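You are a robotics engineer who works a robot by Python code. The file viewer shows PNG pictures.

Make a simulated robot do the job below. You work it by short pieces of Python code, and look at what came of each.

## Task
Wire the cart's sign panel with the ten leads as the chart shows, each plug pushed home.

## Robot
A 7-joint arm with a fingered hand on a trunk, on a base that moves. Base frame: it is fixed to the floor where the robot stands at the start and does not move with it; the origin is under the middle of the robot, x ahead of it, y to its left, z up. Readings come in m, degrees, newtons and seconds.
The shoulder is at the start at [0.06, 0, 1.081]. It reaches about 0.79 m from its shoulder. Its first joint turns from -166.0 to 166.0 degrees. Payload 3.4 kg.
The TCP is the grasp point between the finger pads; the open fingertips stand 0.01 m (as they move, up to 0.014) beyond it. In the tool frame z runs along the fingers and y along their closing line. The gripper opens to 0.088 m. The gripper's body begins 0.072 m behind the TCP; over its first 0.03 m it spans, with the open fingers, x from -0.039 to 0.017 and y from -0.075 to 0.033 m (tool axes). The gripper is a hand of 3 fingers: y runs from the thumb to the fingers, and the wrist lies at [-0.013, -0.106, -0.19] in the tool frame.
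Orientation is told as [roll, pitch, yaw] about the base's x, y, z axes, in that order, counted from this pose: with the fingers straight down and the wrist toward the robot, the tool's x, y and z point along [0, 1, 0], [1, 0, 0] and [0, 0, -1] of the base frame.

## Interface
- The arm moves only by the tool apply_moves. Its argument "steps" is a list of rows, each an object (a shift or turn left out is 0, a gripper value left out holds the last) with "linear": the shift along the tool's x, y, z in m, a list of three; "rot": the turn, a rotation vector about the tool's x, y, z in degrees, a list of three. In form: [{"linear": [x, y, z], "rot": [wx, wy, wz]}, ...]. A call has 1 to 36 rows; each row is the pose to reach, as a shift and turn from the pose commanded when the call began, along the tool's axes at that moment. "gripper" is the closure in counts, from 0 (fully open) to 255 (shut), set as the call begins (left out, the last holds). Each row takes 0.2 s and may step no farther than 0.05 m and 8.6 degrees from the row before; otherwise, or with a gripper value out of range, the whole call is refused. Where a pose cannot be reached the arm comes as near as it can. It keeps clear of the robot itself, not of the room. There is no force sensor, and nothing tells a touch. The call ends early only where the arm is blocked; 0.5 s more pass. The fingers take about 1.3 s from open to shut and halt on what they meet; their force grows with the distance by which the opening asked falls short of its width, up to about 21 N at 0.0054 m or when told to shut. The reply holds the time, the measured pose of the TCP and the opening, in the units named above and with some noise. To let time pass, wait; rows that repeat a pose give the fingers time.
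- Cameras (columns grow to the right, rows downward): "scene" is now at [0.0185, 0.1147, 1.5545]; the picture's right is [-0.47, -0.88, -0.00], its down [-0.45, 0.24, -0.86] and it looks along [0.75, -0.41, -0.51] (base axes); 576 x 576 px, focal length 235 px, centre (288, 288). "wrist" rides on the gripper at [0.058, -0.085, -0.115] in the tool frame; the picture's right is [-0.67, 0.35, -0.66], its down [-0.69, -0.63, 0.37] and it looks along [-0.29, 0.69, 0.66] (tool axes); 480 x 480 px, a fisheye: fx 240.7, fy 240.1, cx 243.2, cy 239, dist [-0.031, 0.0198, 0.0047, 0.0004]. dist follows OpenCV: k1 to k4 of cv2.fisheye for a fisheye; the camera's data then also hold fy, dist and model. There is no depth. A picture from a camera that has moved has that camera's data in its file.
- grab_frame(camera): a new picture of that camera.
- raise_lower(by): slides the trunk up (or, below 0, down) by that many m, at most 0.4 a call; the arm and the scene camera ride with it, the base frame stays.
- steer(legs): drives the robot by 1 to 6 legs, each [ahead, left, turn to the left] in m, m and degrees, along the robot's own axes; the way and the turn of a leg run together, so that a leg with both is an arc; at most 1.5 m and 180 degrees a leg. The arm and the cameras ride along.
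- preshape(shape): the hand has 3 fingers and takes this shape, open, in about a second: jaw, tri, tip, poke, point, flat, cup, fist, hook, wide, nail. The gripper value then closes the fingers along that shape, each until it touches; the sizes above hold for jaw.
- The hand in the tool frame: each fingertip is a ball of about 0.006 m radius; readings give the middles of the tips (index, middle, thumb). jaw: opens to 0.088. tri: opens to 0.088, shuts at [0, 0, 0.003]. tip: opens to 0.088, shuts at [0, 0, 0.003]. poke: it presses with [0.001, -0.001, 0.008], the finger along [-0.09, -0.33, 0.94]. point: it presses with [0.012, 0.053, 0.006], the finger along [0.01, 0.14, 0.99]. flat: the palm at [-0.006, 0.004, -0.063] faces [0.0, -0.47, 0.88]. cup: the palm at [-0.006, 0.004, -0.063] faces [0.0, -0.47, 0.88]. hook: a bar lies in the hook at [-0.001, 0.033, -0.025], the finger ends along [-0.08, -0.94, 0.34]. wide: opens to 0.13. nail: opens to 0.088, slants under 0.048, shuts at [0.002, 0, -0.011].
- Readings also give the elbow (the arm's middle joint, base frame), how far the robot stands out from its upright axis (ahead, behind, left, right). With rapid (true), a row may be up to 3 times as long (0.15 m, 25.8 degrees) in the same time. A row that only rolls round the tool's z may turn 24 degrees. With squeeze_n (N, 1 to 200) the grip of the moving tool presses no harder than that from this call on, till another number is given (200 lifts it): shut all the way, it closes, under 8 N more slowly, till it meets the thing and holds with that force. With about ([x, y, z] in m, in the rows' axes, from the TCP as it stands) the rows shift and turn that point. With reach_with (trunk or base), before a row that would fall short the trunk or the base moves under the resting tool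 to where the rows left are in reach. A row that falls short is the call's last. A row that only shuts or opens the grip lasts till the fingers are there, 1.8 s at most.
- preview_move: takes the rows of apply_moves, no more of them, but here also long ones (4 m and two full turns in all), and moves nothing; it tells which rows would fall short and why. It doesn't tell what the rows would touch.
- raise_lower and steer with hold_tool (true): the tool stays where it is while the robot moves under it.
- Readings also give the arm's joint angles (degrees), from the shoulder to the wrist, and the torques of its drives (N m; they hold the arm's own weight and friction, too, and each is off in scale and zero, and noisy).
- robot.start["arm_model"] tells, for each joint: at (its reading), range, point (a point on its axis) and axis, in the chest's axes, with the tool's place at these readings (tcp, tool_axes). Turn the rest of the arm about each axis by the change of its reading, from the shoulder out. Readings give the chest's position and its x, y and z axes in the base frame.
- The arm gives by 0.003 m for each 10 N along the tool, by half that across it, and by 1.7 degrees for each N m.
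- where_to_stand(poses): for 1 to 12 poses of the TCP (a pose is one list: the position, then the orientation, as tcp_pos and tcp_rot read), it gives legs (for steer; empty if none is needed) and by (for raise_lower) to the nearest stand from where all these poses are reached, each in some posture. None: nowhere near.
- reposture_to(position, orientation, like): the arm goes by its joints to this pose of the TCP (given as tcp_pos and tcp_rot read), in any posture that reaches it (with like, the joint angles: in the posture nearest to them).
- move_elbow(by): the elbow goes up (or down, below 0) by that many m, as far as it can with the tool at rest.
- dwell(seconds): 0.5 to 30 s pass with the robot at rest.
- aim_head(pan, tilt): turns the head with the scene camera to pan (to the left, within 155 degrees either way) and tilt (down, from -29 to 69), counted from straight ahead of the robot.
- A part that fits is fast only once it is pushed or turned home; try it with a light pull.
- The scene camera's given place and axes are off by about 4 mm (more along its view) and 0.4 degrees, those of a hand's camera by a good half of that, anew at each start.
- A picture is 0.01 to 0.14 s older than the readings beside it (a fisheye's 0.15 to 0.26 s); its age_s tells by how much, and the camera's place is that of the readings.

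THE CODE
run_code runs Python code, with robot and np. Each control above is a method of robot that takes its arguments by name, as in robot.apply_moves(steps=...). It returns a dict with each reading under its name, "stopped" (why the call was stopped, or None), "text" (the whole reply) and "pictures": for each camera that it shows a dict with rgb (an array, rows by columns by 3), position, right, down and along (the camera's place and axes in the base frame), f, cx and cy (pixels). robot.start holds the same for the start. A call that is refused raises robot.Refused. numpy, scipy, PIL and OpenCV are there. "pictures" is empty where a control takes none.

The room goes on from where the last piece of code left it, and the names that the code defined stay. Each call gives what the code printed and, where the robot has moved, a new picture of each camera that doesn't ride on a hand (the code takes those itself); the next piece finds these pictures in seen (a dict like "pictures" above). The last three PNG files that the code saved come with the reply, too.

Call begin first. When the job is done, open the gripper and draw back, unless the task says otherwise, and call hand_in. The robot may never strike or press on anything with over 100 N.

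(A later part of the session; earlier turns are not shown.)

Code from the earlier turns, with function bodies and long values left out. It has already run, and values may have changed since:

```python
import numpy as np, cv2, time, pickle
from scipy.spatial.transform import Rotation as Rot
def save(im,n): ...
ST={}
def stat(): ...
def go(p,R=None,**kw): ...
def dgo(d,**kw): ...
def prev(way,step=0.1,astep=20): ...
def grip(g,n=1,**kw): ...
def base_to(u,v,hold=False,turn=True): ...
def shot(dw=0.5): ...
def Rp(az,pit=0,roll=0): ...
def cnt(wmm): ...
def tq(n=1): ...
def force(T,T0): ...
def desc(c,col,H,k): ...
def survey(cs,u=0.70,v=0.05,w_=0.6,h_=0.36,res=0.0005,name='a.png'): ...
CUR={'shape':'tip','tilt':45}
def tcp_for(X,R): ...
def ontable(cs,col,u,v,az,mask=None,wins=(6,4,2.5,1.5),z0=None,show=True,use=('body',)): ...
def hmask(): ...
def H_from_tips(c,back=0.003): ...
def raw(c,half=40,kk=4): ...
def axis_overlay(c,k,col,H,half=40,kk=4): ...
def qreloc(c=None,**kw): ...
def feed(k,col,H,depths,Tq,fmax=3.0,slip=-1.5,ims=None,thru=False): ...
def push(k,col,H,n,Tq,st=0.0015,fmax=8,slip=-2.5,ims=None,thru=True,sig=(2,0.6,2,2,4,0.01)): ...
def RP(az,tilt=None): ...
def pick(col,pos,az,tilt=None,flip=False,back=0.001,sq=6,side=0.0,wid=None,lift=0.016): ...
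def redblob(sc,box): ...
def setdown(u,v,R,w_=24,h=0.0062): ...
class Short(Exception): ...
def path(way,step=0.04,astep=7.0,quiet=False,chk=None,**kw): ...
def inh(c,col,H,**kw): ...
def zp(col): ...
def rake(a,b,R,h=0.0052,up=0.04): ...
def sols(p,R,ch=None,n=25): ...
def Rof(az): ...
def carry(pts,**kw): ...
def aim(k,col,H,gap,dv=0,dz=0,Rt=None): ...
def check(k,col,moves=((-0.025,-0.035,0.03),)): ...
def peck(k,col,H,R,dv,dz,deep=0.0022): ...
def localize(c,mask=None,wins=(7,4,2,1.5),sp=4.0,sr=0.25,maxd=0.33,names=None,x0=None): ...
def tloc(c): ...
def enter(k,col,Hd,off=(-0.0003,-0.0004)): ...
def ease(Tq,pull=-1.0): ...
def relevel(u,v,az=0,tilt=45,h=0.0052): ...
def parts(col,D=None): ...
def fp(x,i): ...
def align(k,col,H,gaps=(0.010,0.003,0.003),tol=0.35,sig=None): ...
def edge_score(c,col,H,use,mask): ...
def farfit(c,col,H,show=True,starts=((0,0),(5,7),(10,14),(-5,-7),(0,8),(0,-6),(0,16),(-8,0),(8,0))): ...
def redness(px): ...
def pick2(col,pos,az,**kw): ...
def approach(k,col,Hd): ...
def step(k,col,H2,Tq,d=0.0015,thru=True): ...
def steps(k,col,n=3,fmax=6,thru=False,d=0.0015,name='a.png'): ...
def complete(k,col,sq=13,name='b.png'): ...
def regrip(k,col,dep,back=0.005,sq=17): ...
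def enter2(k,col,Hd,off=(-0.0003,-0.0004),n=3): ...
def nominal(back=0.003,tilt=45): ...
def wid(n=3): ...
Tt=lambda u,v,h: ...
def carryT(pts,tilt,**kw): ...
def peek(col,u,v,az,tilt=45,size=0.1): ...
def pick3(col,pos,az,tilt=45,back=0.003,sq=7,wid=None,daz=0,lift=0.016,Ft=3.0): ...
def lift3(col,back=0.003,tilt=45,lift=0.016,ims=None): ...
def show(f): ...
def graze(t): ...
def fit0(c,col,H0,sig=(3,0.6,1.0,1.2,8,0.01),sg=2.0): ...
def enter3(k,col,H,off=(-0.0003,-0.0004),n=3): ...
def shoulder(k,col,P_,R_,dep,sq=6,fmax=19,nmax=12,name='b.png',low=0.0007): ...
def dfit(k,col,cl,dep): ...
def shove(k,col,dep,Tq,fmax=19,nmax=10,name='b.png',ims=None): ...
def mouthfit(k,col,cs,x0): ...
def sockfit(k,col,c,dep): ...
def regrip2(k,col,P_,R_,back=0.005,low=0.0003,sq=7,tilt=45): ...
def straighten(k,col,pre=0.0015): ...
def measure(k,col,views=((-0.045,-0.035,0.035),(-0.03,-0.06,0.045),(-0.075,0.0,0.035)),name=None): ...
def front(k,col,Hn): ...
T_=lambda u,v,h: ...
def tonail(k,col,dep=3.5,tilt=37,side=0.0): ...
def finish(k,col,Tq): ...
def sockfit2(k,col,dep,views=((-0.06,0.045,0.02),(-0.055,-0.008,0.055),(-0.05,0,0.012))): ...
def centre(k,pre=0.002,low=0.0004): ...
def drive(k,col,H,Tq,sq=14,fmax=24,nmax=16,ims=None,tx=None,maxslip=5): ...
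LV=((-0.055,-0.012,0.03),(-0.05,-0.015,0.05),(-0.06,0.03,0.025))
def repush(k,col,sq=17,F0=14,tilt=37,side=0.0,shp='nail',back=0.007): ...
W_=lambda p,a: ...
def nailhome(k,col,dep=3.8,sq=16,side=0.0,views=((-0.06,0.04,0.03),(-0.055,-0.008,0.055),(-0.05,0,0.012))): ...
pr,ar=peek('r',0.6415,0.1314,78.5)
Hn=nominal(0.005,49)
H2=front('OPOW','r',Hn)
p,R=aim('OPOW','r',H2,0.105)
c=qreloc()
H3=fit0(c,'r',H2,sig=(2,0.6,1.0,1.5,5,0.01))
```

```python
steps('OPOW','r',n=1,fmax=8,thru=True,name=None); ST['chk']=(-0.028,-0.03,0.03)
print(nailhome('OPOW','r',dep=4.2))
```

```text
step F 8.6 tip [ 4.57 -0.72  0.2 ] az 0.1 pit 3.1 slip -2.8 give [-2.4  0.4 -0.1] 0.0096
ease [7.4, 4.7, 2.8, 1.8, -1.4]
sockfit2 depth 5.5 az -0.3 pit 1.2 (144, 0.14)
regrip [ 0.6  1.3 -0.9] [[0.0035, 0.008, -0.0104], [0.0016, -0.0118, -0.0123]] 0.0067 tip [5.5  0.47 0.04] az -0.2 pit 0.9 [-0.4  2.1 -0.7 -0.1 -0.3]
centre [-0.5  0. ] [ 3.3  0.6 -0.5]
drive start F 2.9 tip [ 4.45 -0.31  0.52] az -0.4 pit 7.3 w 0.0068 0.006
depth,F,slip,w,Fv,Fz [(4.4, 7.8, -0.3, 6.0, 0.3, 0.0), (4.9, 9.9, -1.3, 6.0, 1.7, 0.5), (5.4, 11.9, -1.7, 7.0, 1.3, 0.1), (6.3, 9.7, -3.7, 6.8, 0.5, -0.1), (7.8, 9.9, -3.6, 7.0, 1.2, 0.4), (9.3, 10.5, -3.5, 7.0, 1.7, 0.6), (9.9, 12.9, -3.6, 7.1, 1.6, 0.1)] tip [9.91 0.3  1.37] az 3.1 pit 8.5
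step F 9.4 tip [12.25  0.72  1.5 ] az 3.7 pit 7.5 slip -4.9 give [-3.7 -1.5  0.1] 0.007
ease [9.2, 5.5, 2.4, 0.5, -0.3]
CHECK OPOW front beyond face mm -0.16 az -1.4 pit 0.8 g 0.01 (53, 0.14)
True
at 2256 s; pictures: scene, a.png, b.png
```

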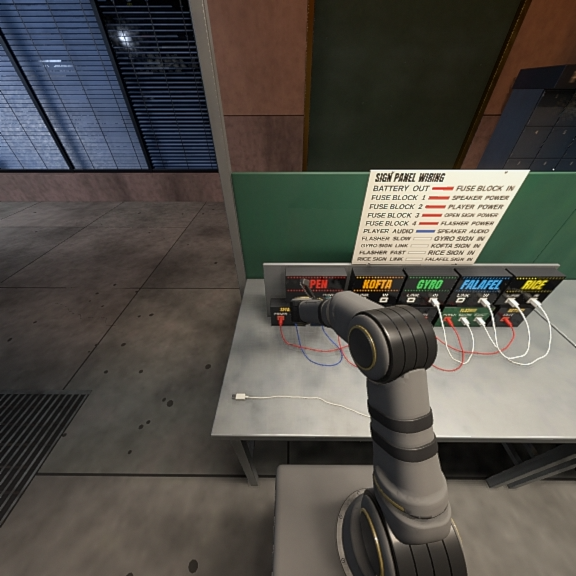

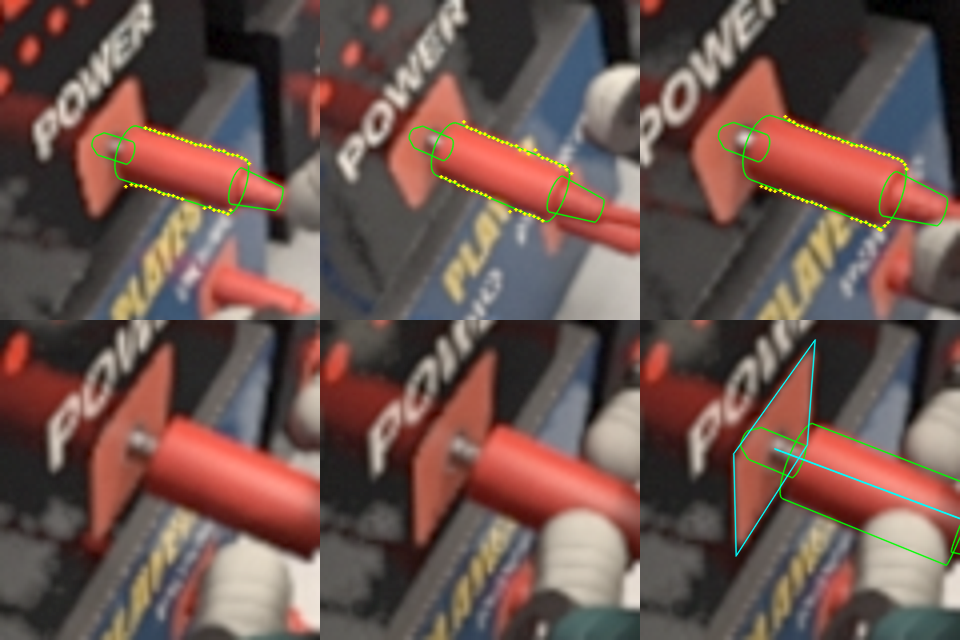

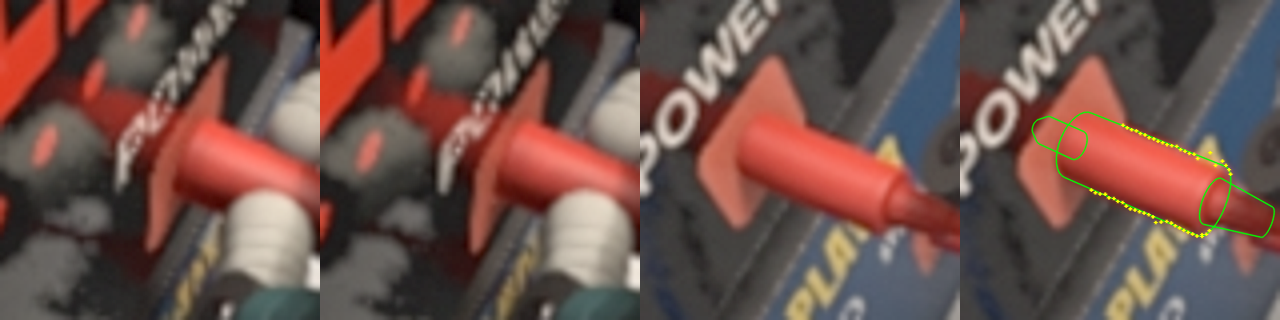

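```python
im0=repush('OPOW','r')
graze(0.19); im=measure('OPOW','r',views=LV); graze(0.3); save(np.hstack([im0,im]),'a.png')
```

```text
regrip [ 0.3  2.  -0.3] [[0.0033, 0.0089, -0.0106], [0.0016, -0.0114, -0.0116]] 0.0077 tip [ 9.64 -0.12  0.84] az 0.0 pit 5.2 [ 0.8  0.6 -1.7 -0.2  5.2]
centre [ 0.  -0.3] [ 3.3  2.  -0.5]
repush [(7.9, 2.1, -0.7), (10.4, 2.2, -0.2), (12.3, 2.0, -0.3), (14.2, 1.9, -0.2)]
ease [11.3, 8.9, 5.0, 2.8]
MEASURE OPOW front beyond face 0.06 az -0.2 pit 1.1 g 0.08 (119, 0.16) [-0.77, 0.34, 0.05]
at 2288 s; pictures: scene, a.png
```

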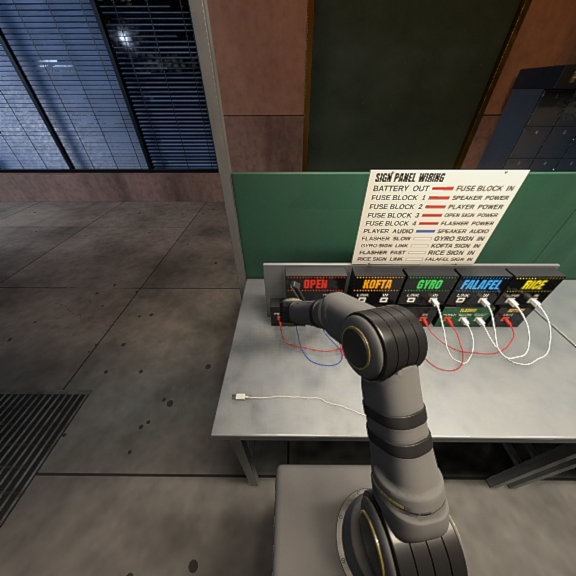

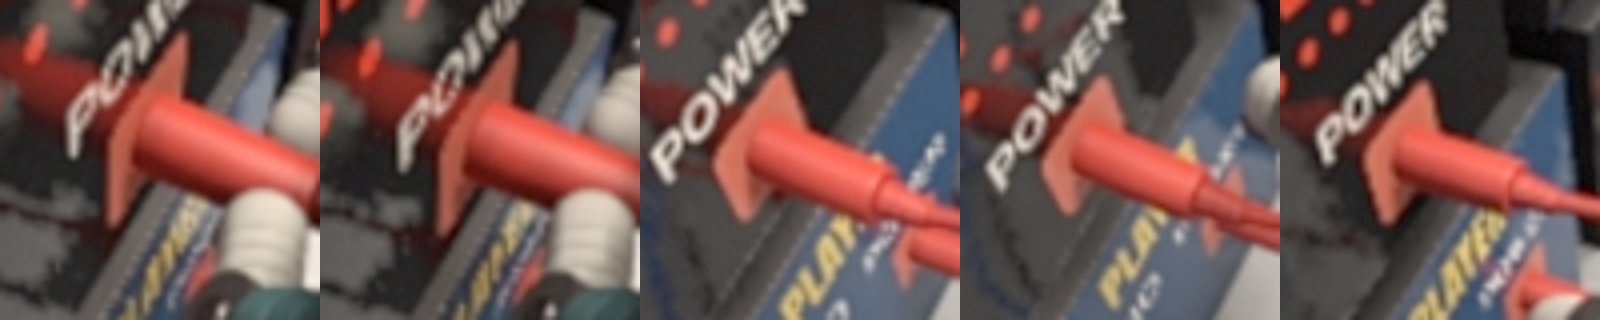

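```python
go((0.72,0.06,1.02),RP(0),quiet=True); go((0.64,0.05,1.0),RP(-15),quiet=True); grip(cnt(23))
base_to(0.19,-0.17)
go((0.66,-0.08,0.98),RP(0),quiet=True); c=qreloc(wins=(14,10,6,4,2,1.5)); print(ST['lx'].round(1),ST['lq'][1]); c=qreloc(); stat()
go((0.55,-0.06,0.92),RP(-60),quiet=True)
pr,ar=peek('w',0.504,-0.112,-100); stat()
survey([ST['pc']],0.53,-0.11,0.3,0.16,0.0005,name='a.png'); save(ST['peek'],'b.png')
```

```text
base [ 0.1914 -0.1765  0.1   ]
[ 0.4 -0.5 -1.   0.2  0.1 -0.2 -0. ] 0.13
t 2294.4 p [ 0.6597 -0.0808  0.9805] err mm [-0.8513 -0.0453  1.2751] aerr [-0.5  0.   0. ] w 0.0235 q [-17.0, 18.2, 21.3, 125.4, 100.7, -67.4, 19.2]
weak localisation None none
plug [ 0.5068 -0.1122  0.8078] az -100.6 g -0.02 (140, 0.14)
t 2299.1 p [ 0.5103 -0.0718  0.8545] err mm [-0.6075 -1.562   1.1439] aerr [-0.4  0.3  0.1] w 0.0236 q [-10.8, 58.3, 24.3, 87.1, 162.2, -97.4, 68.9]
at 2299 s; pictures: scene, a.png, b.png
```

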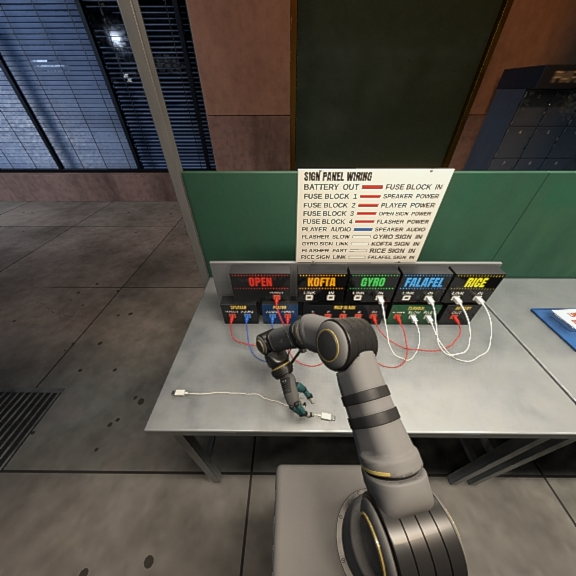

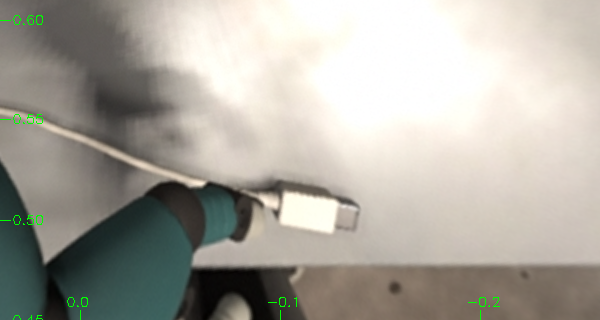

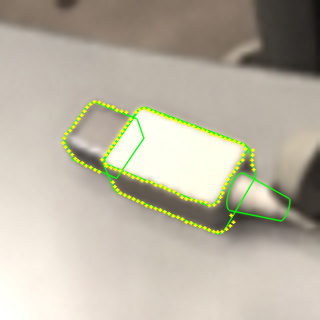

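```python
Hd=pick3('w',pr,ar,tilt=46,Ft=3.5); stat()
grip(255,squeeze_n=11)
carry([((0.545,-0.19,0.845),-82),((0.62,-0.26,0.885),-48),((0.70,-0.26,0.94),-10),((0.745,-0.258,0.9515),0)],quiet=True); stat()
c=qreloc(wins=(10,6,4,2,1.5)); print(ST['lx'].round(1),ST['lq'][1],c['r']['fingertips'][::2])
H=farfit(c,'w',Hd,starts=((0,0),(0,8),(0,16),(0,25))); print(desc(c,'w',H,'GLINK'))
save(np.hstack([c['rgb'],np.vstack([ST['ov'],np.zeros((160,320,3),np.uint8)])]),'b.png')
```

```text
weak localisation None none
plug [ 0.5062 -0.1122  0.8078] az -100.4 g -0.01 (92, 0.18)
plug [ 0.5068 -0.1116  0.8078] az -100.1 g -0.02 (115, 0.21)
down [(5.8, 0.8), (4.5, 2.6), (3.9, 4.3)]
w 0.0146 0.0148 [[-0.0001, 0.0101, 0.0032], [0.0008, -0.0146, 0.0017]]
far [1.3 0.  0.6] [(18167, -2.5, -1.8), (18159, -2.6, -1.8), (18151, -2.3, -1.6), (18139, -2.7, -2.1)] (135, 0.17)
t 2312.9 p [ 0.5066 -0.1077  0.8233] err mm [-0.6368 -1.3709  0.0848] aerr [-0.5  0.1  0.3] w 0.0148 q [-2.7, 63.1, 28.8, 90.3, 153.6, -94.2, 71.6]
t 2319.3 p [ 0.7428 -0.2587  0.9532] err mm [ 0.1922 -0.1998  0.3848] aerr [-0.4  0.2  0.2] w 0.0143 q [15.2, 25.2, 19.9, 119.9, 76.3, -47.9, 12.5]
[-0.2  0.7  1.2 -0.3  0.6 -0.3 -0.1] 0.11 [[-0.0005, 0.0106, 0.0034], [0.0013, -0.0143, 0.0021]]
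far [ 0.2 -0.  -3.6] [(16406, -2.3, 10.8), (16354, -2.7, 10.0), (16351, 1.3, 16.9), (16266, 1.1, 16.3)] (114, 0.27)
tip [-89.66   0.05   2.01] az -4.7 pit 8.6
at 2320 s; pictures: scene, a.png, b.png
```

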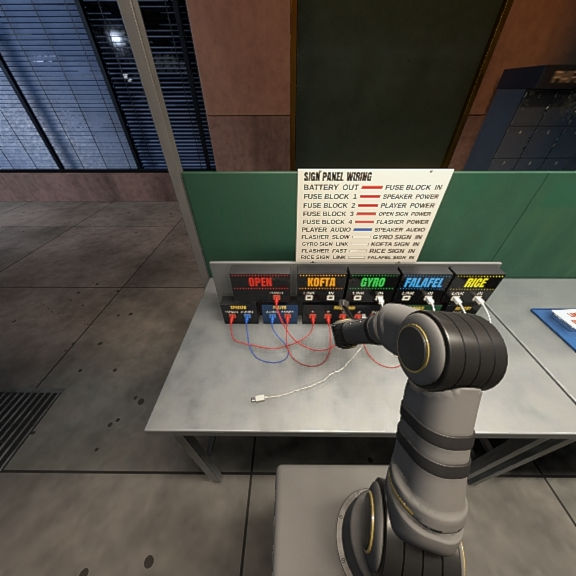

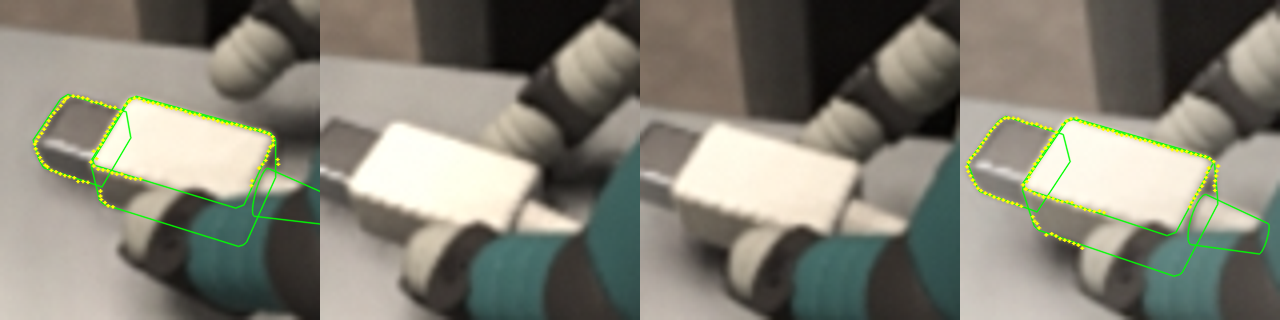

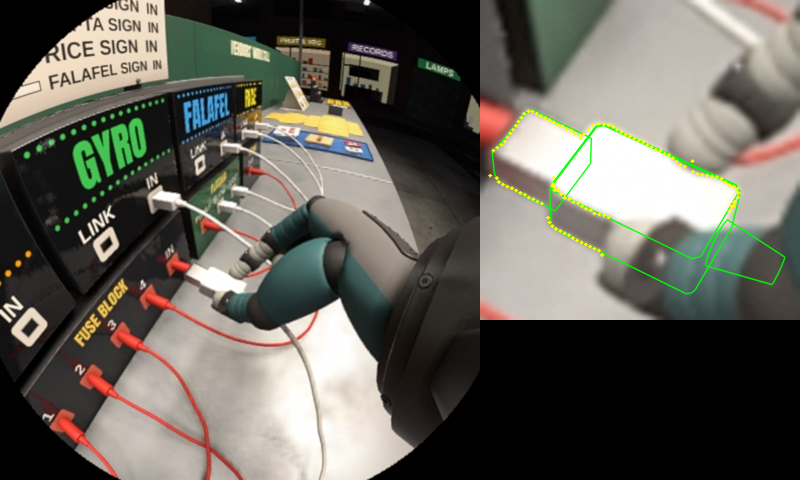

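```python
Rw=ST['cR']@H[1]; print(Rot.from_matrix(Rw).as_euler('xyz',degrees=True).round(1))
grip(255,squeeze_n=8)
carry([((0.66,-0.27,0.90),-20),((0.60,-0.29,0.845),-50)],quiet=True); c=shot(); im=raw(c)
setdown(0.595,-0.30,RP(-58,46),w_=26,h=0.008); grip(cnt(23))
pr,ar=peek('w',0.597,-0.303,-62); stat()
survey([ST['pc']],0.60,-0.28,0.24,0.16,0.0005,name='a.png'); save(np.hstack([im,ST['peek']]),'b.png')
```

```text
[-0.3 -8.6 -4.7]
weak localisation None none
plug [ 0.5986 -0.3045  0.8078] az -55.8 g 0.06 (95, 0.22)
t 2331.4 p [ 0.5776 -0.2689  0.8514] err mm [ 0.9308 -3.0882 -1.9561] aerr [ 0.1 -0.5  0.3] w 0.0222 q [10.2, 47.2, 24.5, 112.2, 117.4, -82.6, 44.8]
at 2331 s; pictures: scene, a.png, b.png
```

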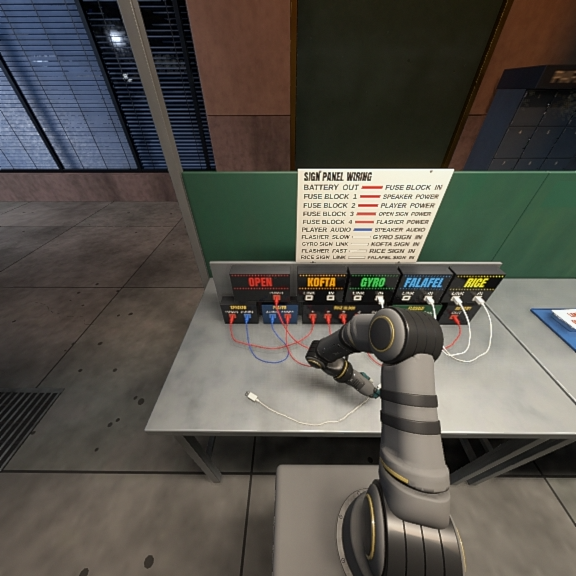

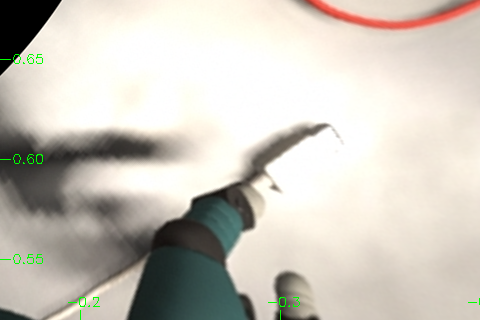

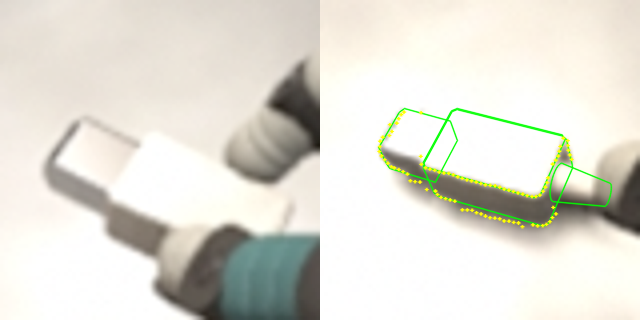

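```python
Hd=pick3('w',pr,ar,tilt=46,Ft=3.8); stat()
grip(255,squeeze_n=10)
carry([((0.63,-0.29,0.86),-40),((0.70,-0.265,0.93),-10),((0.735,-0.258,0.9515),0)],quiet=True); stat()
c=qreloc(wins=(10,6,4,2,1.5)); print(ST['lx'].round(1),ST['lq'][1],c['r']['fingertips'][::2])
H=farfit(c,'w',nominal(0.003,46),starts=((0,0),(0,8),(0,16),(-4,4))); print(desc(c,'w',H,'GLINK'))
save(np.hstack([c['rgb'],np.vstack([ST['ov'],np.zeros((160,320,3),np.uint8)])]),'b.png')
```

```text
weak localisation None none
plug [ 0.5978 -0.3044  0.8078] az -56.4 g 0.15 (75, 0.14)
plug [ 0.5976 -0.3051  0.8078] az -55.4 g 0.19 (114, 0.17)
down [(5.8, 3.9)]
w 0.0115 0.01 [[-0.0003, 0.0115, 0.0035], [0.0009, -0.0147, 0.004]]
far [-0.3  0.3  0.1] [(13903, 1.5, -0.3), (13847, 1.7, -0.1), (13835, 1.6, -0.1), (13022, -0.4, -3.2)] (121, 0.14)
t 2342.3 p [ 0.5959 -0.3026  0.8232] err mm [ 1.7287 -1.6993 -1.9152] aerr [-0.  -0.5  0.5] w 0.01 q [10.9, 51.1, 19.5, 112.0, 107.2, -76.6, 44.2]
t 2345.7 p [ 0.7317 -0.2584  0.9534] err mm [-0.9479  0.0409  0.5848] aerr [-0.1 -0.5  0.6] w 0.01 q [15.7, 23.4, 19.9, 123.1, 74.0, -47.3, 15.8]
[-0.4  0.3  1.4  0.1 -0.1  0.1 -0.1] 0.11 [[-0.0003, 0.0115, 0.0035], [0.0009, -0.0147, 0.004]]
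far [0.2 0.  0.5] [(17958, 0.8, 5.8), (17940, 0.9, 5.9), (17937, 0.9, 5.9), (17904, 1.0, 5.9)] (132, 0.17)
tip [-99.81   1.8    3.61] az 0.9 pit 5.9
at 2346 s; pictures: scene, a.png, b.png
```

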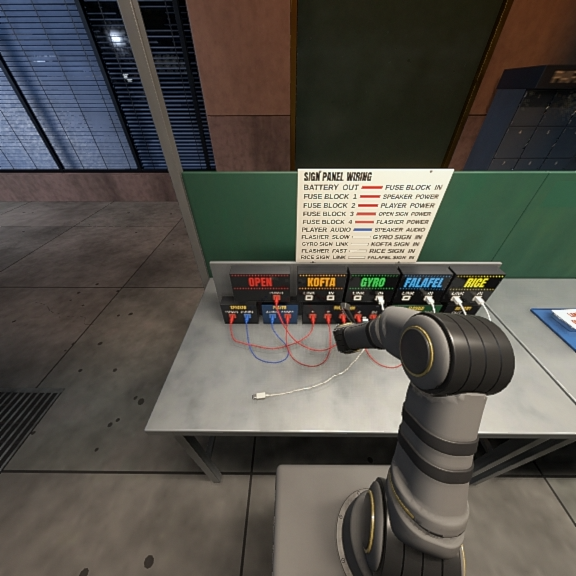

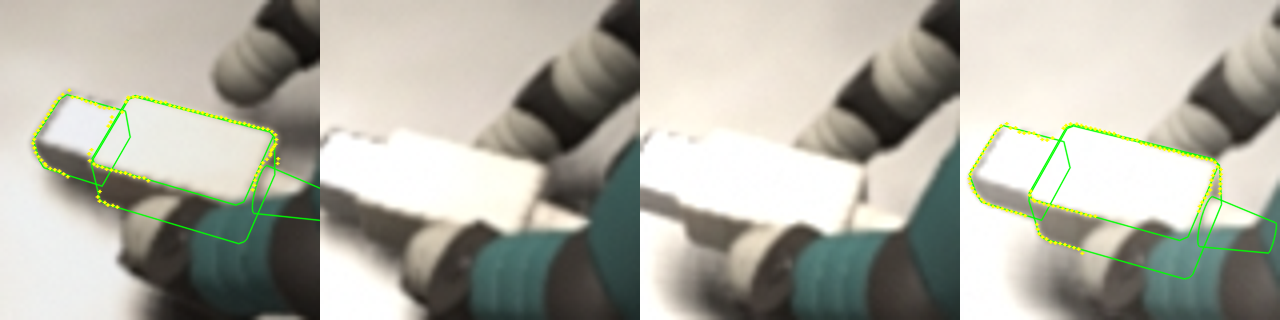

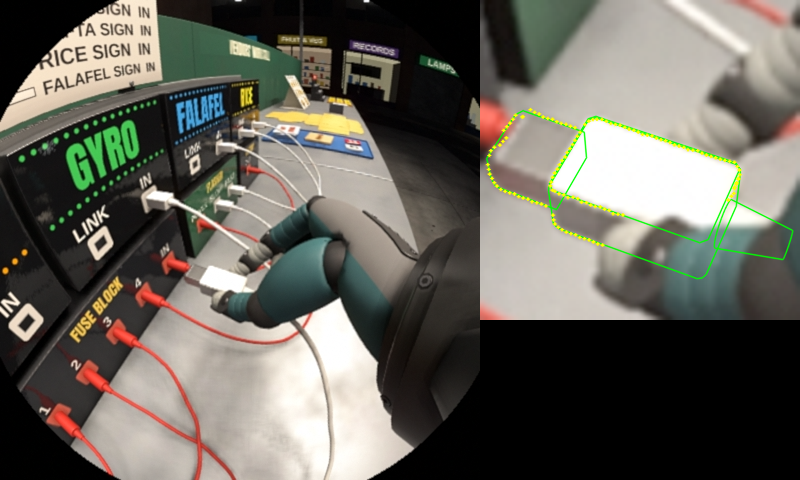

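```python
print(enter3('GLINK','w',H))
```

```text
align 0.01 tip [-9.06  0.33 -0.68] az -0.0 pit 0.2 [-0.1 -0.  -0.2 -0.2  0.2  1.2] (136, 0.19)
align 0.003 tip [-2.98 -0.55 -0.38] az -1.2 pit -0.2 [-0.1 -0.  -0.3 -1.  -0.2  0.8] (135, 0.17)
align 0.003 tip [-2.91 -1.02  0.01] az -0.9 pit -0.5 [-0.  -0.  -0.2 -1.3 -0.5  1.3] (132, 0.15)
peck -0.3 -0.4 F 0.3 [ 0.4  0.  -0.2] tip [1.8  0.53 0.09] az -0.0 pit 1.4 [ 0.  -0.   0.   0.9  1.8] w 0.01
step F 1.8 tip [2.35 0.56 0.83] az -0.5 pit 1.5 slip -0.4 give [-0.9  0.7 -0. ] 0.0104
step F 3.2 tip [3.22 1.23 1.62] az 2.5 pit 2.2 slip -0.9 give [-1.  -0.1 -0.3] 0.0104
step F 4.3 tip [3.68 1.94 2.77] az 4.5 pit 3.0 slip -1.0 give [-1.8 -0.2 -0.5] 0.0098
[1.8 2.4 3.2 3.7]
at 2359 s; pictures: scene, a.png
```

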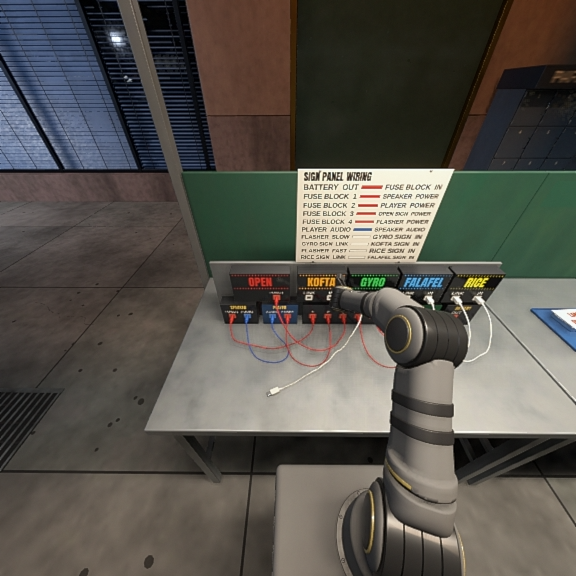

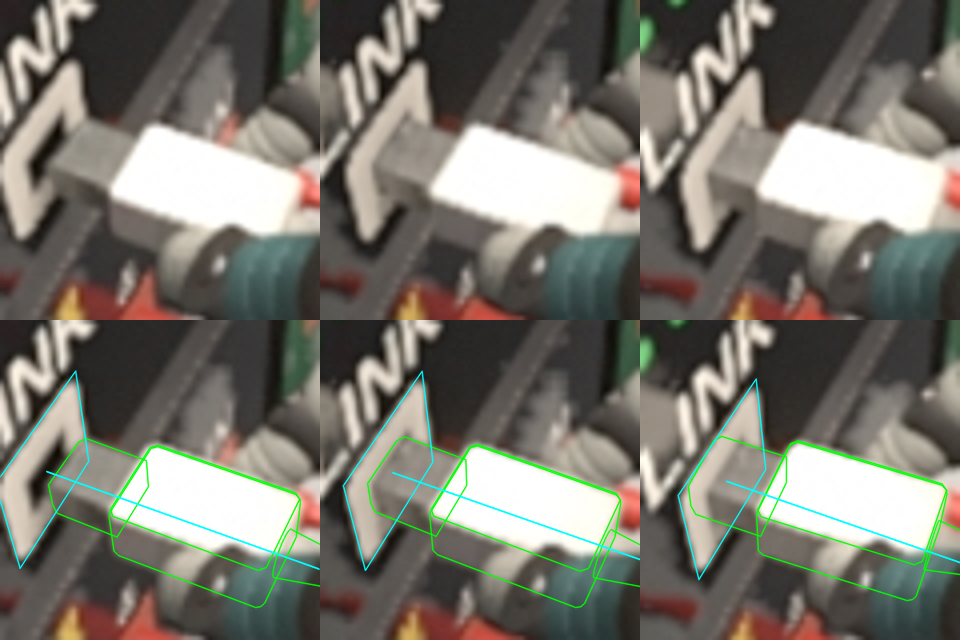

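```python
graze(0.19); ST['chk']=(-0.028,-0.02,0.03)
ds=steps('GLINK','w',n=1,thru=True,name=None)
if ds[-1]>3.3: print(complete('GLINK','w',sq=17))
graze(0.3)
```

```text
step F 6.4 tip [4.76 0.26 0.13] az 4.2 pit 1.8 slip -0.9 give [-2.6 -0.3 -0.3] 0.0097
drive start F 5.4 tip [4.9  0.07 0.13] az 1.5 pit 1.8 w 0.0097 0.0084
depth,F,slip,w,Fv,Fz [(5.6, 7.9, -0.4, 8.3, 0.7, 0.7), (6.9, 9.4, -0.7, 8.3, 0.7, 1.1), (8.0, 11.0, -0.5, 8.3, 1.1, 1.0), (8.7, 13.1, -1.2, 8.3, 0.7, 0.6), (9.4, 16.0, -1.3, 8.3, 1.3, 2.0), (13.1, 14.2, -0.5, 8.2, 0.8, 2.8), (13.4, 16.6, -0.5, 8.2, -0.3, 2.4)] tip [13.36  0.85  1.03] az 5.7 pit 4.6
step F 18.3 tip [13.53  0.81  1.1 ] az 5.3 pit 4.9 slip -2.2 give [-7.   0.1 -0.5] 0.0091
ease [16.9, 15.0, 12.7, 10.2, 7.1, 4.8, 3.2, 1.2, 0.9, -0.4]
CHECK GLINK front beyond face mm -0.39 az -0.6 pit 0.6 g 0.17 (126, 0.19)
True
at 2380 s; pictures: scene, b.png
```

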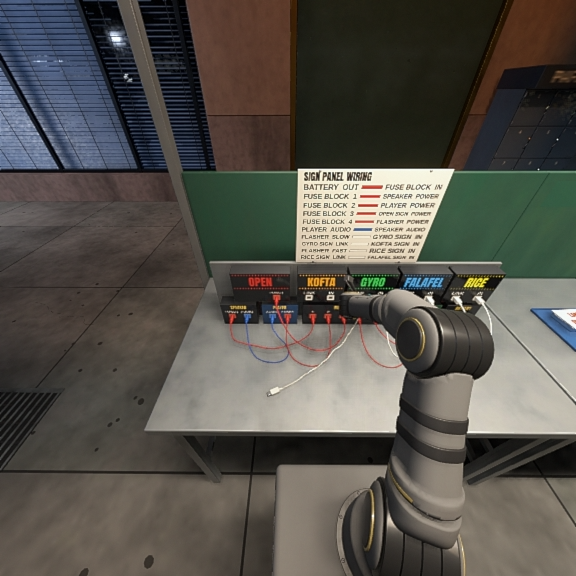

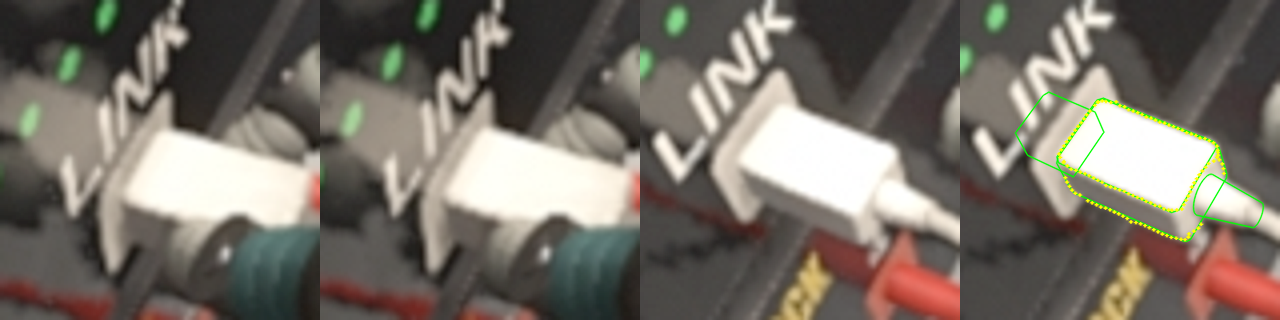

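```python
go((0.76,-0.24,1.03),RP(0),quiet=True); go((0.68,-0.05,1.02),RP(0),quiet=True); grip(cnt(23))
base_to(0.13,-0.14)
go((0.66,0.05,0.98),RP(0),quiet=True); c=qreloc(wins=(14,10,6,4,2,1.5)); print(ST['lx'].round(1),ST['lq'][1]); c=qreloc(); stat()
survey([c],0.61,0.0,0.3,0.24,0.0005,name='a.png')
```

```text
base [ 0.1288 -0.1354  0.6   ]
[ 3.1  1.3  1.3 -0.  -0.   0.1  0. ] 0.11
t 2386.6 p [0.6617 0.0512 0.9796] err mm [-2.0232  0.2041 -1.3212] aerr [-0.1 -0.2 -0.1] w 0.0233 q [-15.7, 40.2, 33.6, 94.0, 98.9, -82.6, 7.4]
at 2387 s; pictures: scene, a.png
```

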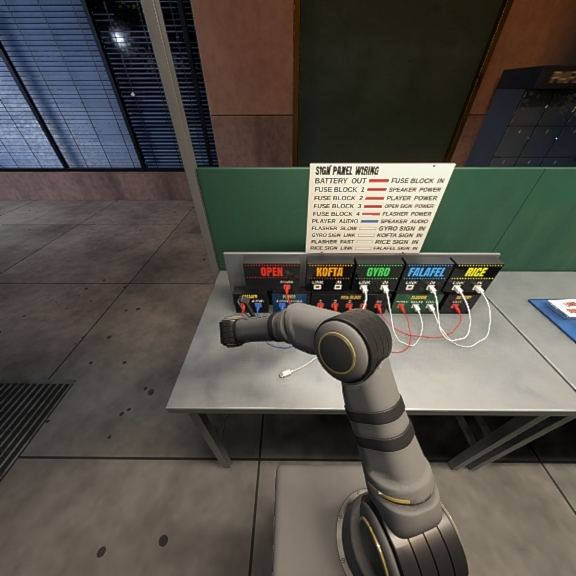

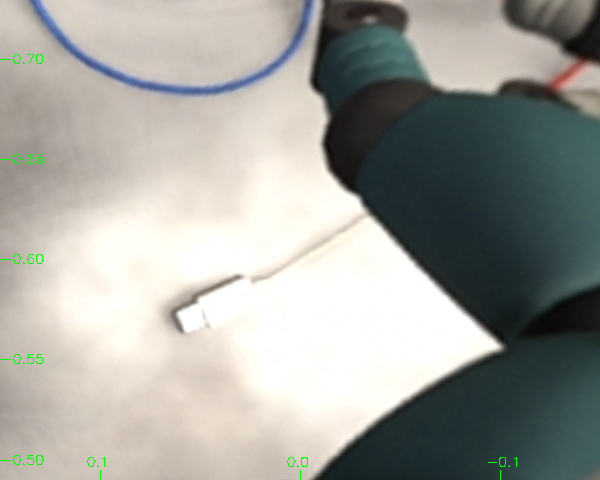

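```python
CUR['tilt']=46
W_=lambda p,a:(tcp_for(p,RP(a,46)),RP(a,46))
way=[W_((0.65,0.05,0.89),30),W_((0.62,0.04,0.86),80),W_((0.595,0.005,0.852),114),W_((0.58,0.034,0.803),114),W_((0.60,0.0,0.86),90),W_((0.65,-0.07,0.905),50),W_((0.71,-0.14,0.945),10),W_((0.735,-0.158,0.9515),0)]
t_=prev(way); print(t_)
assert 'every row' in t_
path(way[:3],quiet=True)
pr,ar=peek('w',0.579,0.036,114); stat(); save(ST['peek'],'b.png')
Hd=pick3('w',pr,ar,tilt=46,Ft=3.8); stat()
```

```text
every row is in reach
fingertips at the last pose, as now bent (base frame): [[0.63, -0.414, 0.95], [0.603, -0.381, 0.974], [0.641, -0.38, 0.949]]
weak localisation None none
plug [0.5821 0.0357 0.8078] az 113.9 g 0.22 (135, 0.16)
t 2392.9 p [ 0.5939 -0.0006  0.8533] err mm [-2.7436  1.9279 -0.0561] aerr [ 0.4 -0.1 -0.2] w 0.0233 q [35.3, 50.0, 30.9, 111.3, -109.4, -35.4, 92.0]
weak localisation None none
plug [0.5828 0.0372 0.8078] az 114.1 g 0.20 (94, 0.13)
plug [0.5824 0.0369 0.8078] az 114.2 g 0.24 (119, 0.19)
down [(5.8, 3.6)]
w 0.0123 0.012 [[0.0004, 0.012, 0.0036], [0.0009, -0.0126, 0.002]]
far [-1.1  0.2 -0.2] [(16955, 2.4, 0.8), (16935, 2.6, 1.1), (16929, 2.6, 1.2), (16903, 2.7, 1.2)] (123, 0.16)
t 2403.9 p [0.5825 0.0338 0.8236] err mm [-2.5728  1.6079 -1.5152] aerr [-0.1  0.1  0.1] w 0.012 q [34.0, 56.6, 34.1, 111.9, -103.4, -29.6, 83.6]
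at 2404 s; pictures: scene, b.png, a.png
```

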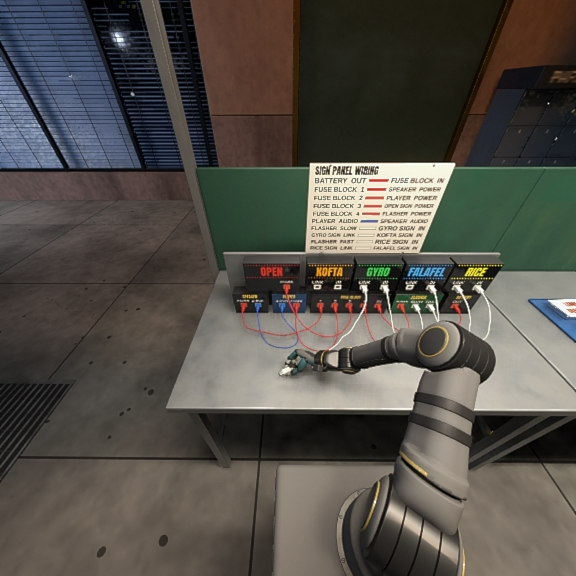

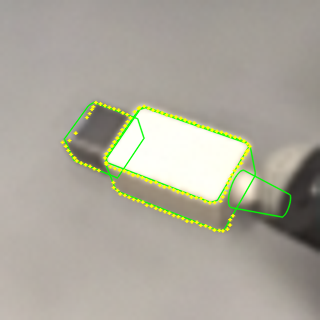

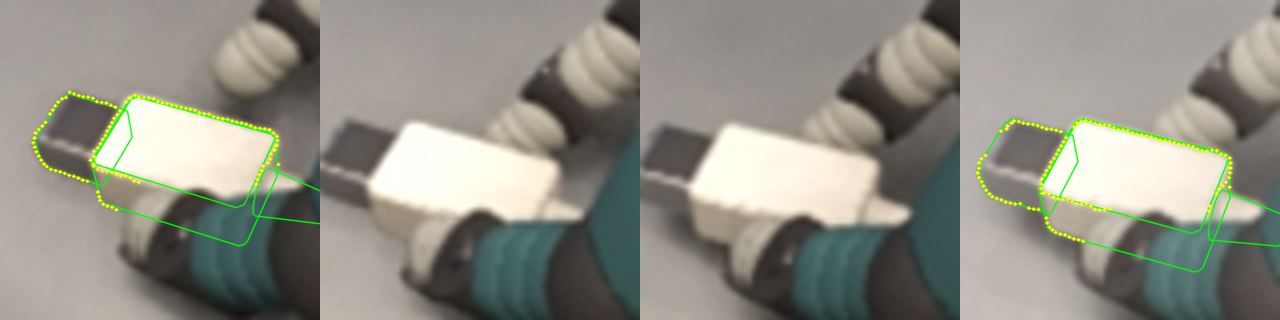

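```python
grip(255,squeeze_n=10)
carry([((0.60,0.0,0.86),90),((0.65,-0.07,0.905),50),((0.71,-0.14,0.945),10),((0.735,-0.158,0.9515),0)],quiet=True); stat()
base_to(0.2,-0.13,hold=True)
qreloc(wins=(14,10,6,4,2,1.5)); c=qreloc(); print(ST['lx'].round(1),ST['lq'][1],c['r']['fingertips'][::2])
H=farfit(c,'w',nominal(0.003,46),starts=((0,0),(0,8),(0,16),(-4,4))); print(desc(c,'w',H,'KIN'))
save(np.hstack([c['rgb'],np.vstack([ST['ov'],np.zeros((160,320,3),np.uint8)])]),'b.png')
```

```text
t 2410.0 p [ 0.7309 -0.1579  0.951 ] err mm [-1.7628  0.6104 -1.8152] aerr [ 0.  -0.2  0. ] w 0.0104 q [7.2, 35.1, 22.6, 104.7, 84.6, -55.8, 5.8]
base [ 0.1966 -0.1301  0.3   ]
[ 0.1  0.1  0.2  0.   0.1 -0.  -0.1] 0.11 [[-0.0005, 0.0115, 0.0043], [0.0023, -0.0131, 0.0029]]
far [-0.9 -0.2  1.6] [(18203, -6.2, 5.3), (18145, -1.6, 13.0), (17986, -2.2, 12.4), (8434, -2.7, 6.6)] (131, 0.28)
tip [-104.18   -1.07    3.58] az -6.7 pit 5.0
at 2413 s; pictures: scene, b.png
```

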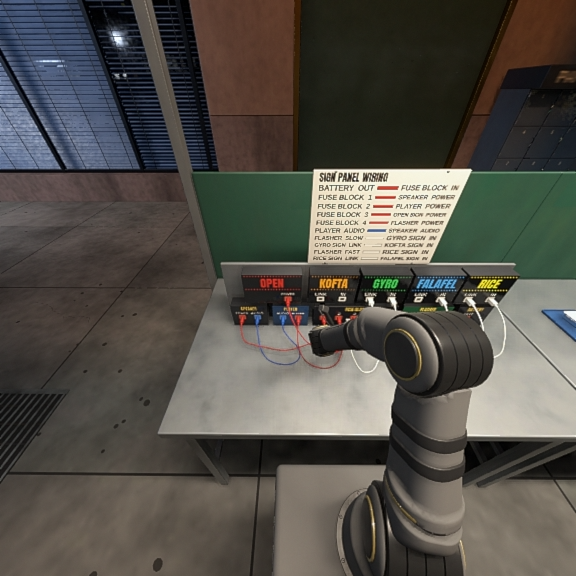

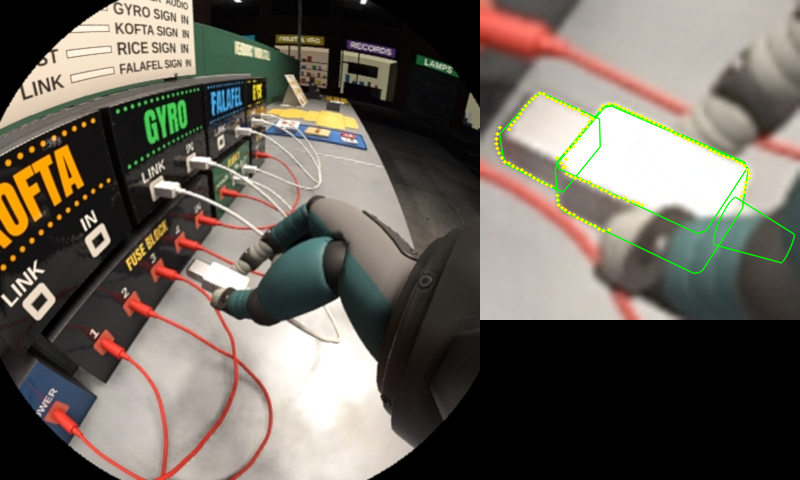

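```python
Hn=nominal(0.002,46); ims=[]
for dp in ((0,0,0),(-0.035,0.0,0.0)):
    if any(dp): dgo(dp,quiet=True,step=0.015)
    c=qreloc()
    for s in ((-6,5),(-1,13)):
        Hs=farfit(c,'w',Hn,starts=(s,)); print(desc(c,'w',Hs,'KIN')); ims.append(ST['ov'])
save(np.hstack(ims),'a.png')
```

```text
far [ 1.9 -4.2 -3.9] [(16757, -2.9, 10.3)] (127, 0.19)
tip [-102.53   -3.52    0.43] az -3.4 pit 10.0
far [ 0.3 -1.1  0.5] [(18180, -0.9, 14.0)] (129, 0.16)
tip [-104.45    0.5     6.49] az -1.5 pit 13.7
far [ 1.9 -4.5 -4.4] [(16892, -2.1, 11.4)] (118, 0.16)
tip [-137.95   -3.96    0.4 ] az -2.7 pit 11.1
far [ 0.3 -1.2  0.3] [(19146, -0.9, 14.1)] (125, 0.14)
tip [-139.68   -0.06    6.34] az -1.4 pit 13.8
at 2415 s; pictures: scene, a.png
```

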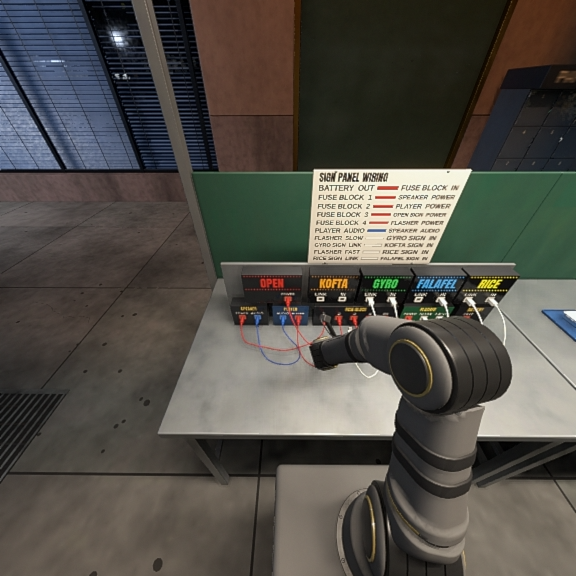

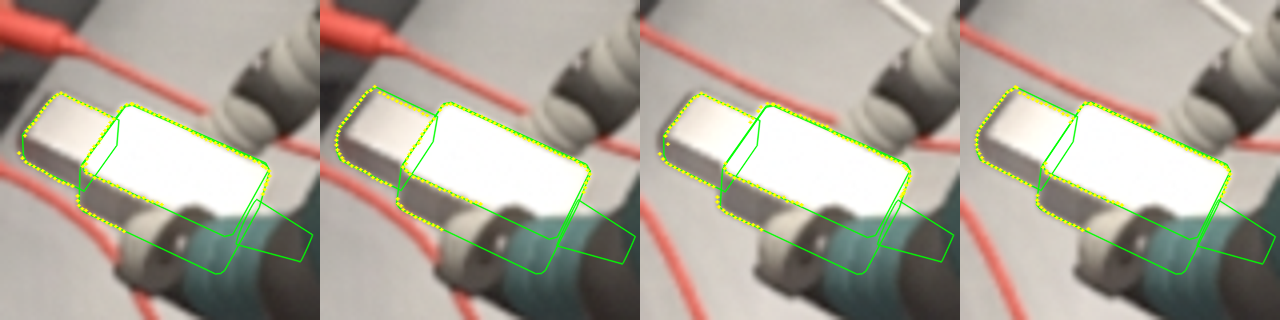

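```python
C0,Rt=nominal(0.0,46); R1=Rt@Rp(-1,14); H0=(C0+R1[:,0]*0.002,R1)
dgo([0.02,0,0],quiet=True); c=qreloc()
H=inh(c,'w',H0,sig=(3,0.4,1,2,3,3),sg=1.0,wins=(4,2.5,1.5)); print(desc(c,'w',H,'KIN')); save(ST['ov'],'b.png')
graze(0.19); print(enter3('KIN','w',H))
```

```text
inhand [ 0.39 -0.98 -0.07 -0.3  -0.51  0.2   0.05] (125, 0.13)
tip [-119.19    0.04    5.97] az -1.9 pit 13.1
align 0.01 tip [-9.58 -2.19 -1.06] az -1.3 pit 0.8 [ 0.1 -1.5 -2.4 -1.4  0.5  0.4] (133, 0.17)
align 0.003 tip [-3.76  2.56  2.19] az 0.0 pit 2.1 [-0.2 -0.  -0.2 -0.   2.3  1. ] (132, 0.2)
align 0.003 tip [-2.06 -2.96 -4.17] az -1.5 pit 0.6 [ 0.3 -2.3 -3.6 -1.6  0.3  0.8] (131, 0.18)
peck -0.3 -0.4 F 2.5 [ 2.9 -0.5 -0.3] tip [0.76 0.54 1.82] az -0.2 pit 4.5 [-0.4  0.  -0.2  1.4  3.9] w 0.0104
step F 4.0 tip [0.73 0.97 1.99] az 0.6 pit 5.0 slip -1.1 give [-1.8  0.2  0.7] 0.0109
step F 5.8 tip [0.65 0.79 1.89] az 0.6 pit 3.8 slip -1.8 give [-2.7  0.1  1.2] 0.0108
[0.8 0.7 0.7]
at 2428 s; pictures: scene, b.png, a.png
```

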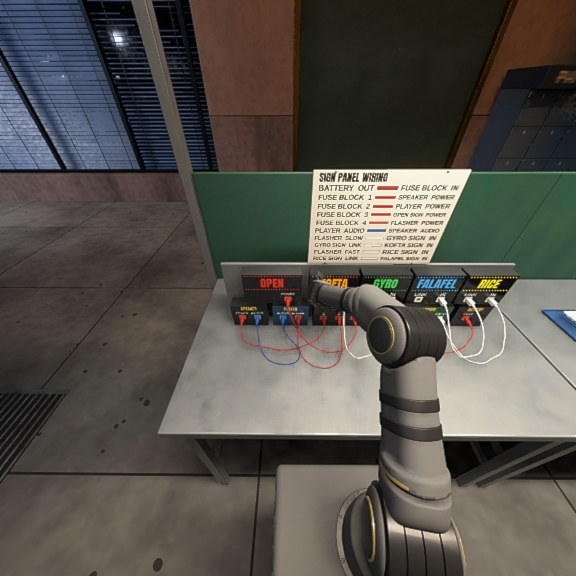

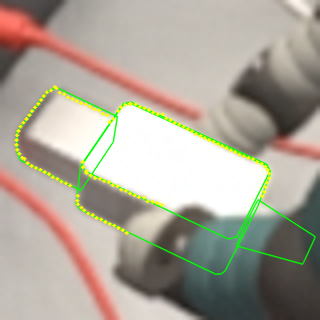

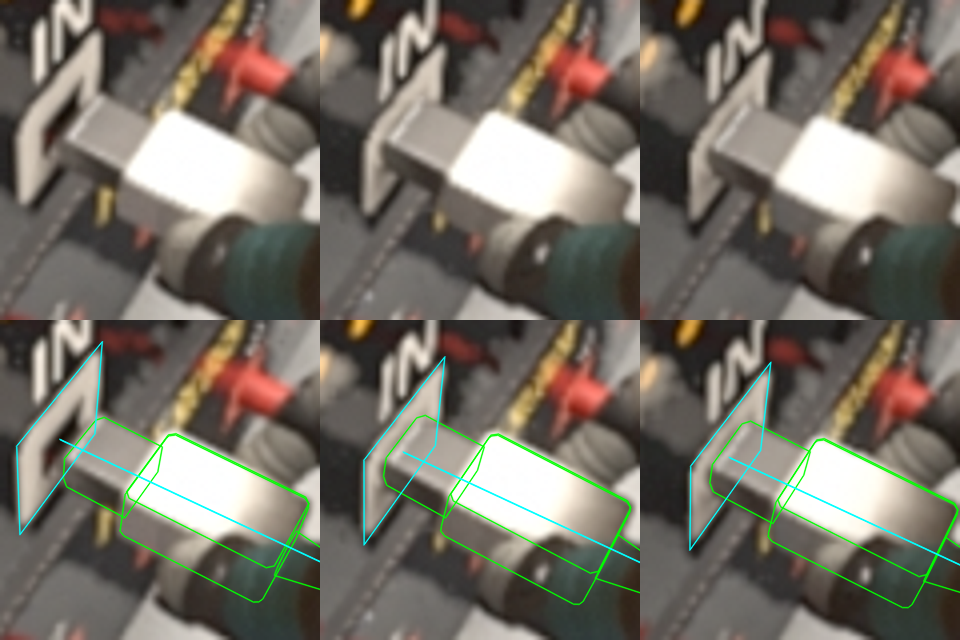

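```python
dgo([-0.008,0,0],quiet=True,step=0.004); dgo([-0.10,0,0],quiet=True,step=0.02); c=qreloc(); print(c['r']['fingertips'][::2])
Hp=(H[0]-H[1][:,0]*0.001,H[1])
H5=inh(c,'w',Hp,sig=(3,0.4,1,2,4,3),sg=1.0,wins=(4,2.5,1.5)); print(desc(c,'w',H5,'KIN')); save(ST['ov'],'b.png')
t=np.array(c['r']['fingertips']); C=(t[0]+t[2])/2; print('centre rel pinch',(H5[1].T@(H5[0]-C)*1000).round(1), 'eff tilt',np.degrees(np.arctan2(H5[1][2,0],H5[1][0,0])).round(1))
```

```text
[[-0.0001, 0.0119, 0.0027], [0.0021, -0.0132, 0.0031]]
inhand [ 0.1  -0.05 -0.16 -4.17  0.06  0.28  0.09] (131, 0.21)
tip [-105.28    0.54    3.21] az -4.1 pit 0.3
centre rel pinch [ 1.8 -0.7 -0.8] eff tilt 32.6
at 2432 s; pictures: scene, b.png
```

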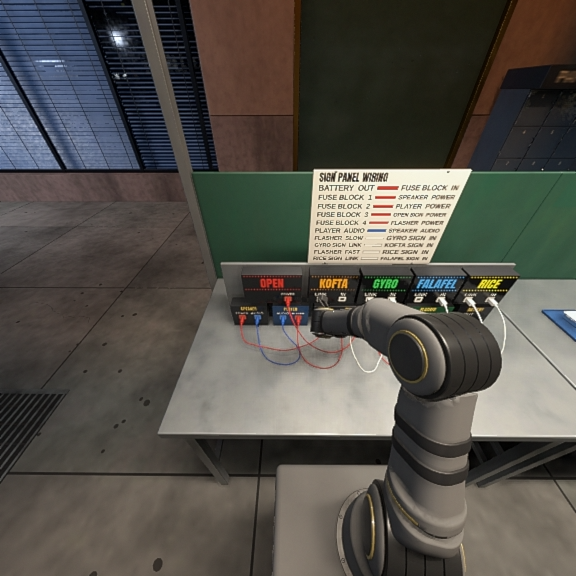

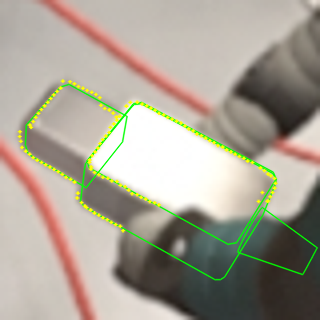

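```python
C0,Rt=nominal(0.0,46); ims=[]; CAND=[]
for y_,p_ in ((0,14),(0,18),(1,22)):
    R1=Rt@Rp(y_,p_); H0=(C0+R1[:,0]*0.002,R1)
    Hs=inh(c,'w',H0,sig=(3,0.3,1,2,3,3),sg=1.0,wins=(4,2.5,1.5)); ims.append(ST['ov']); CAND.append(Hs)
    print(desc(c,'w',Hs,'KIN'),'rel pinch',(Hs[1].T@(Hs[0]-C0)*1000).round(1),'eff tilt',np.degrees(np.arctan2(Hs[1][2,0],Hs[1][0,0])).round(1))
save(np.hstack([raw(c)]+ims),'a.png')
```

```text
inhand [-0.45  1.07  2.1  -3.26  3.86 -0.48 -0.08] (135, 0.14)
tip [-105.6     3.56    8.2 ] az -1.9 pit 4.6 rel pinch [1.6 1.1 2. ] eff tilt 28.2
inhand [-0.26  0.86  1.69 -3.03  0.15 -0.53 -0.06] (134, 0.14)
tip [-105.53    3.45    8.03] az -1.7 pit 4.9 rel pinch [1.7 0.9 1.7] eff tilt 27.9
inhand [-0.14  0.82  1.52 -3.95 -3.77 -1.12 -0.06] (135, 0.14)
tip [-105.53    3.45    8.03] az -1.7 pit 4.9 rel pinch [1.7 0.9 1.7] eff tilt 27.9
at 2432 s; pictures: a.png
```

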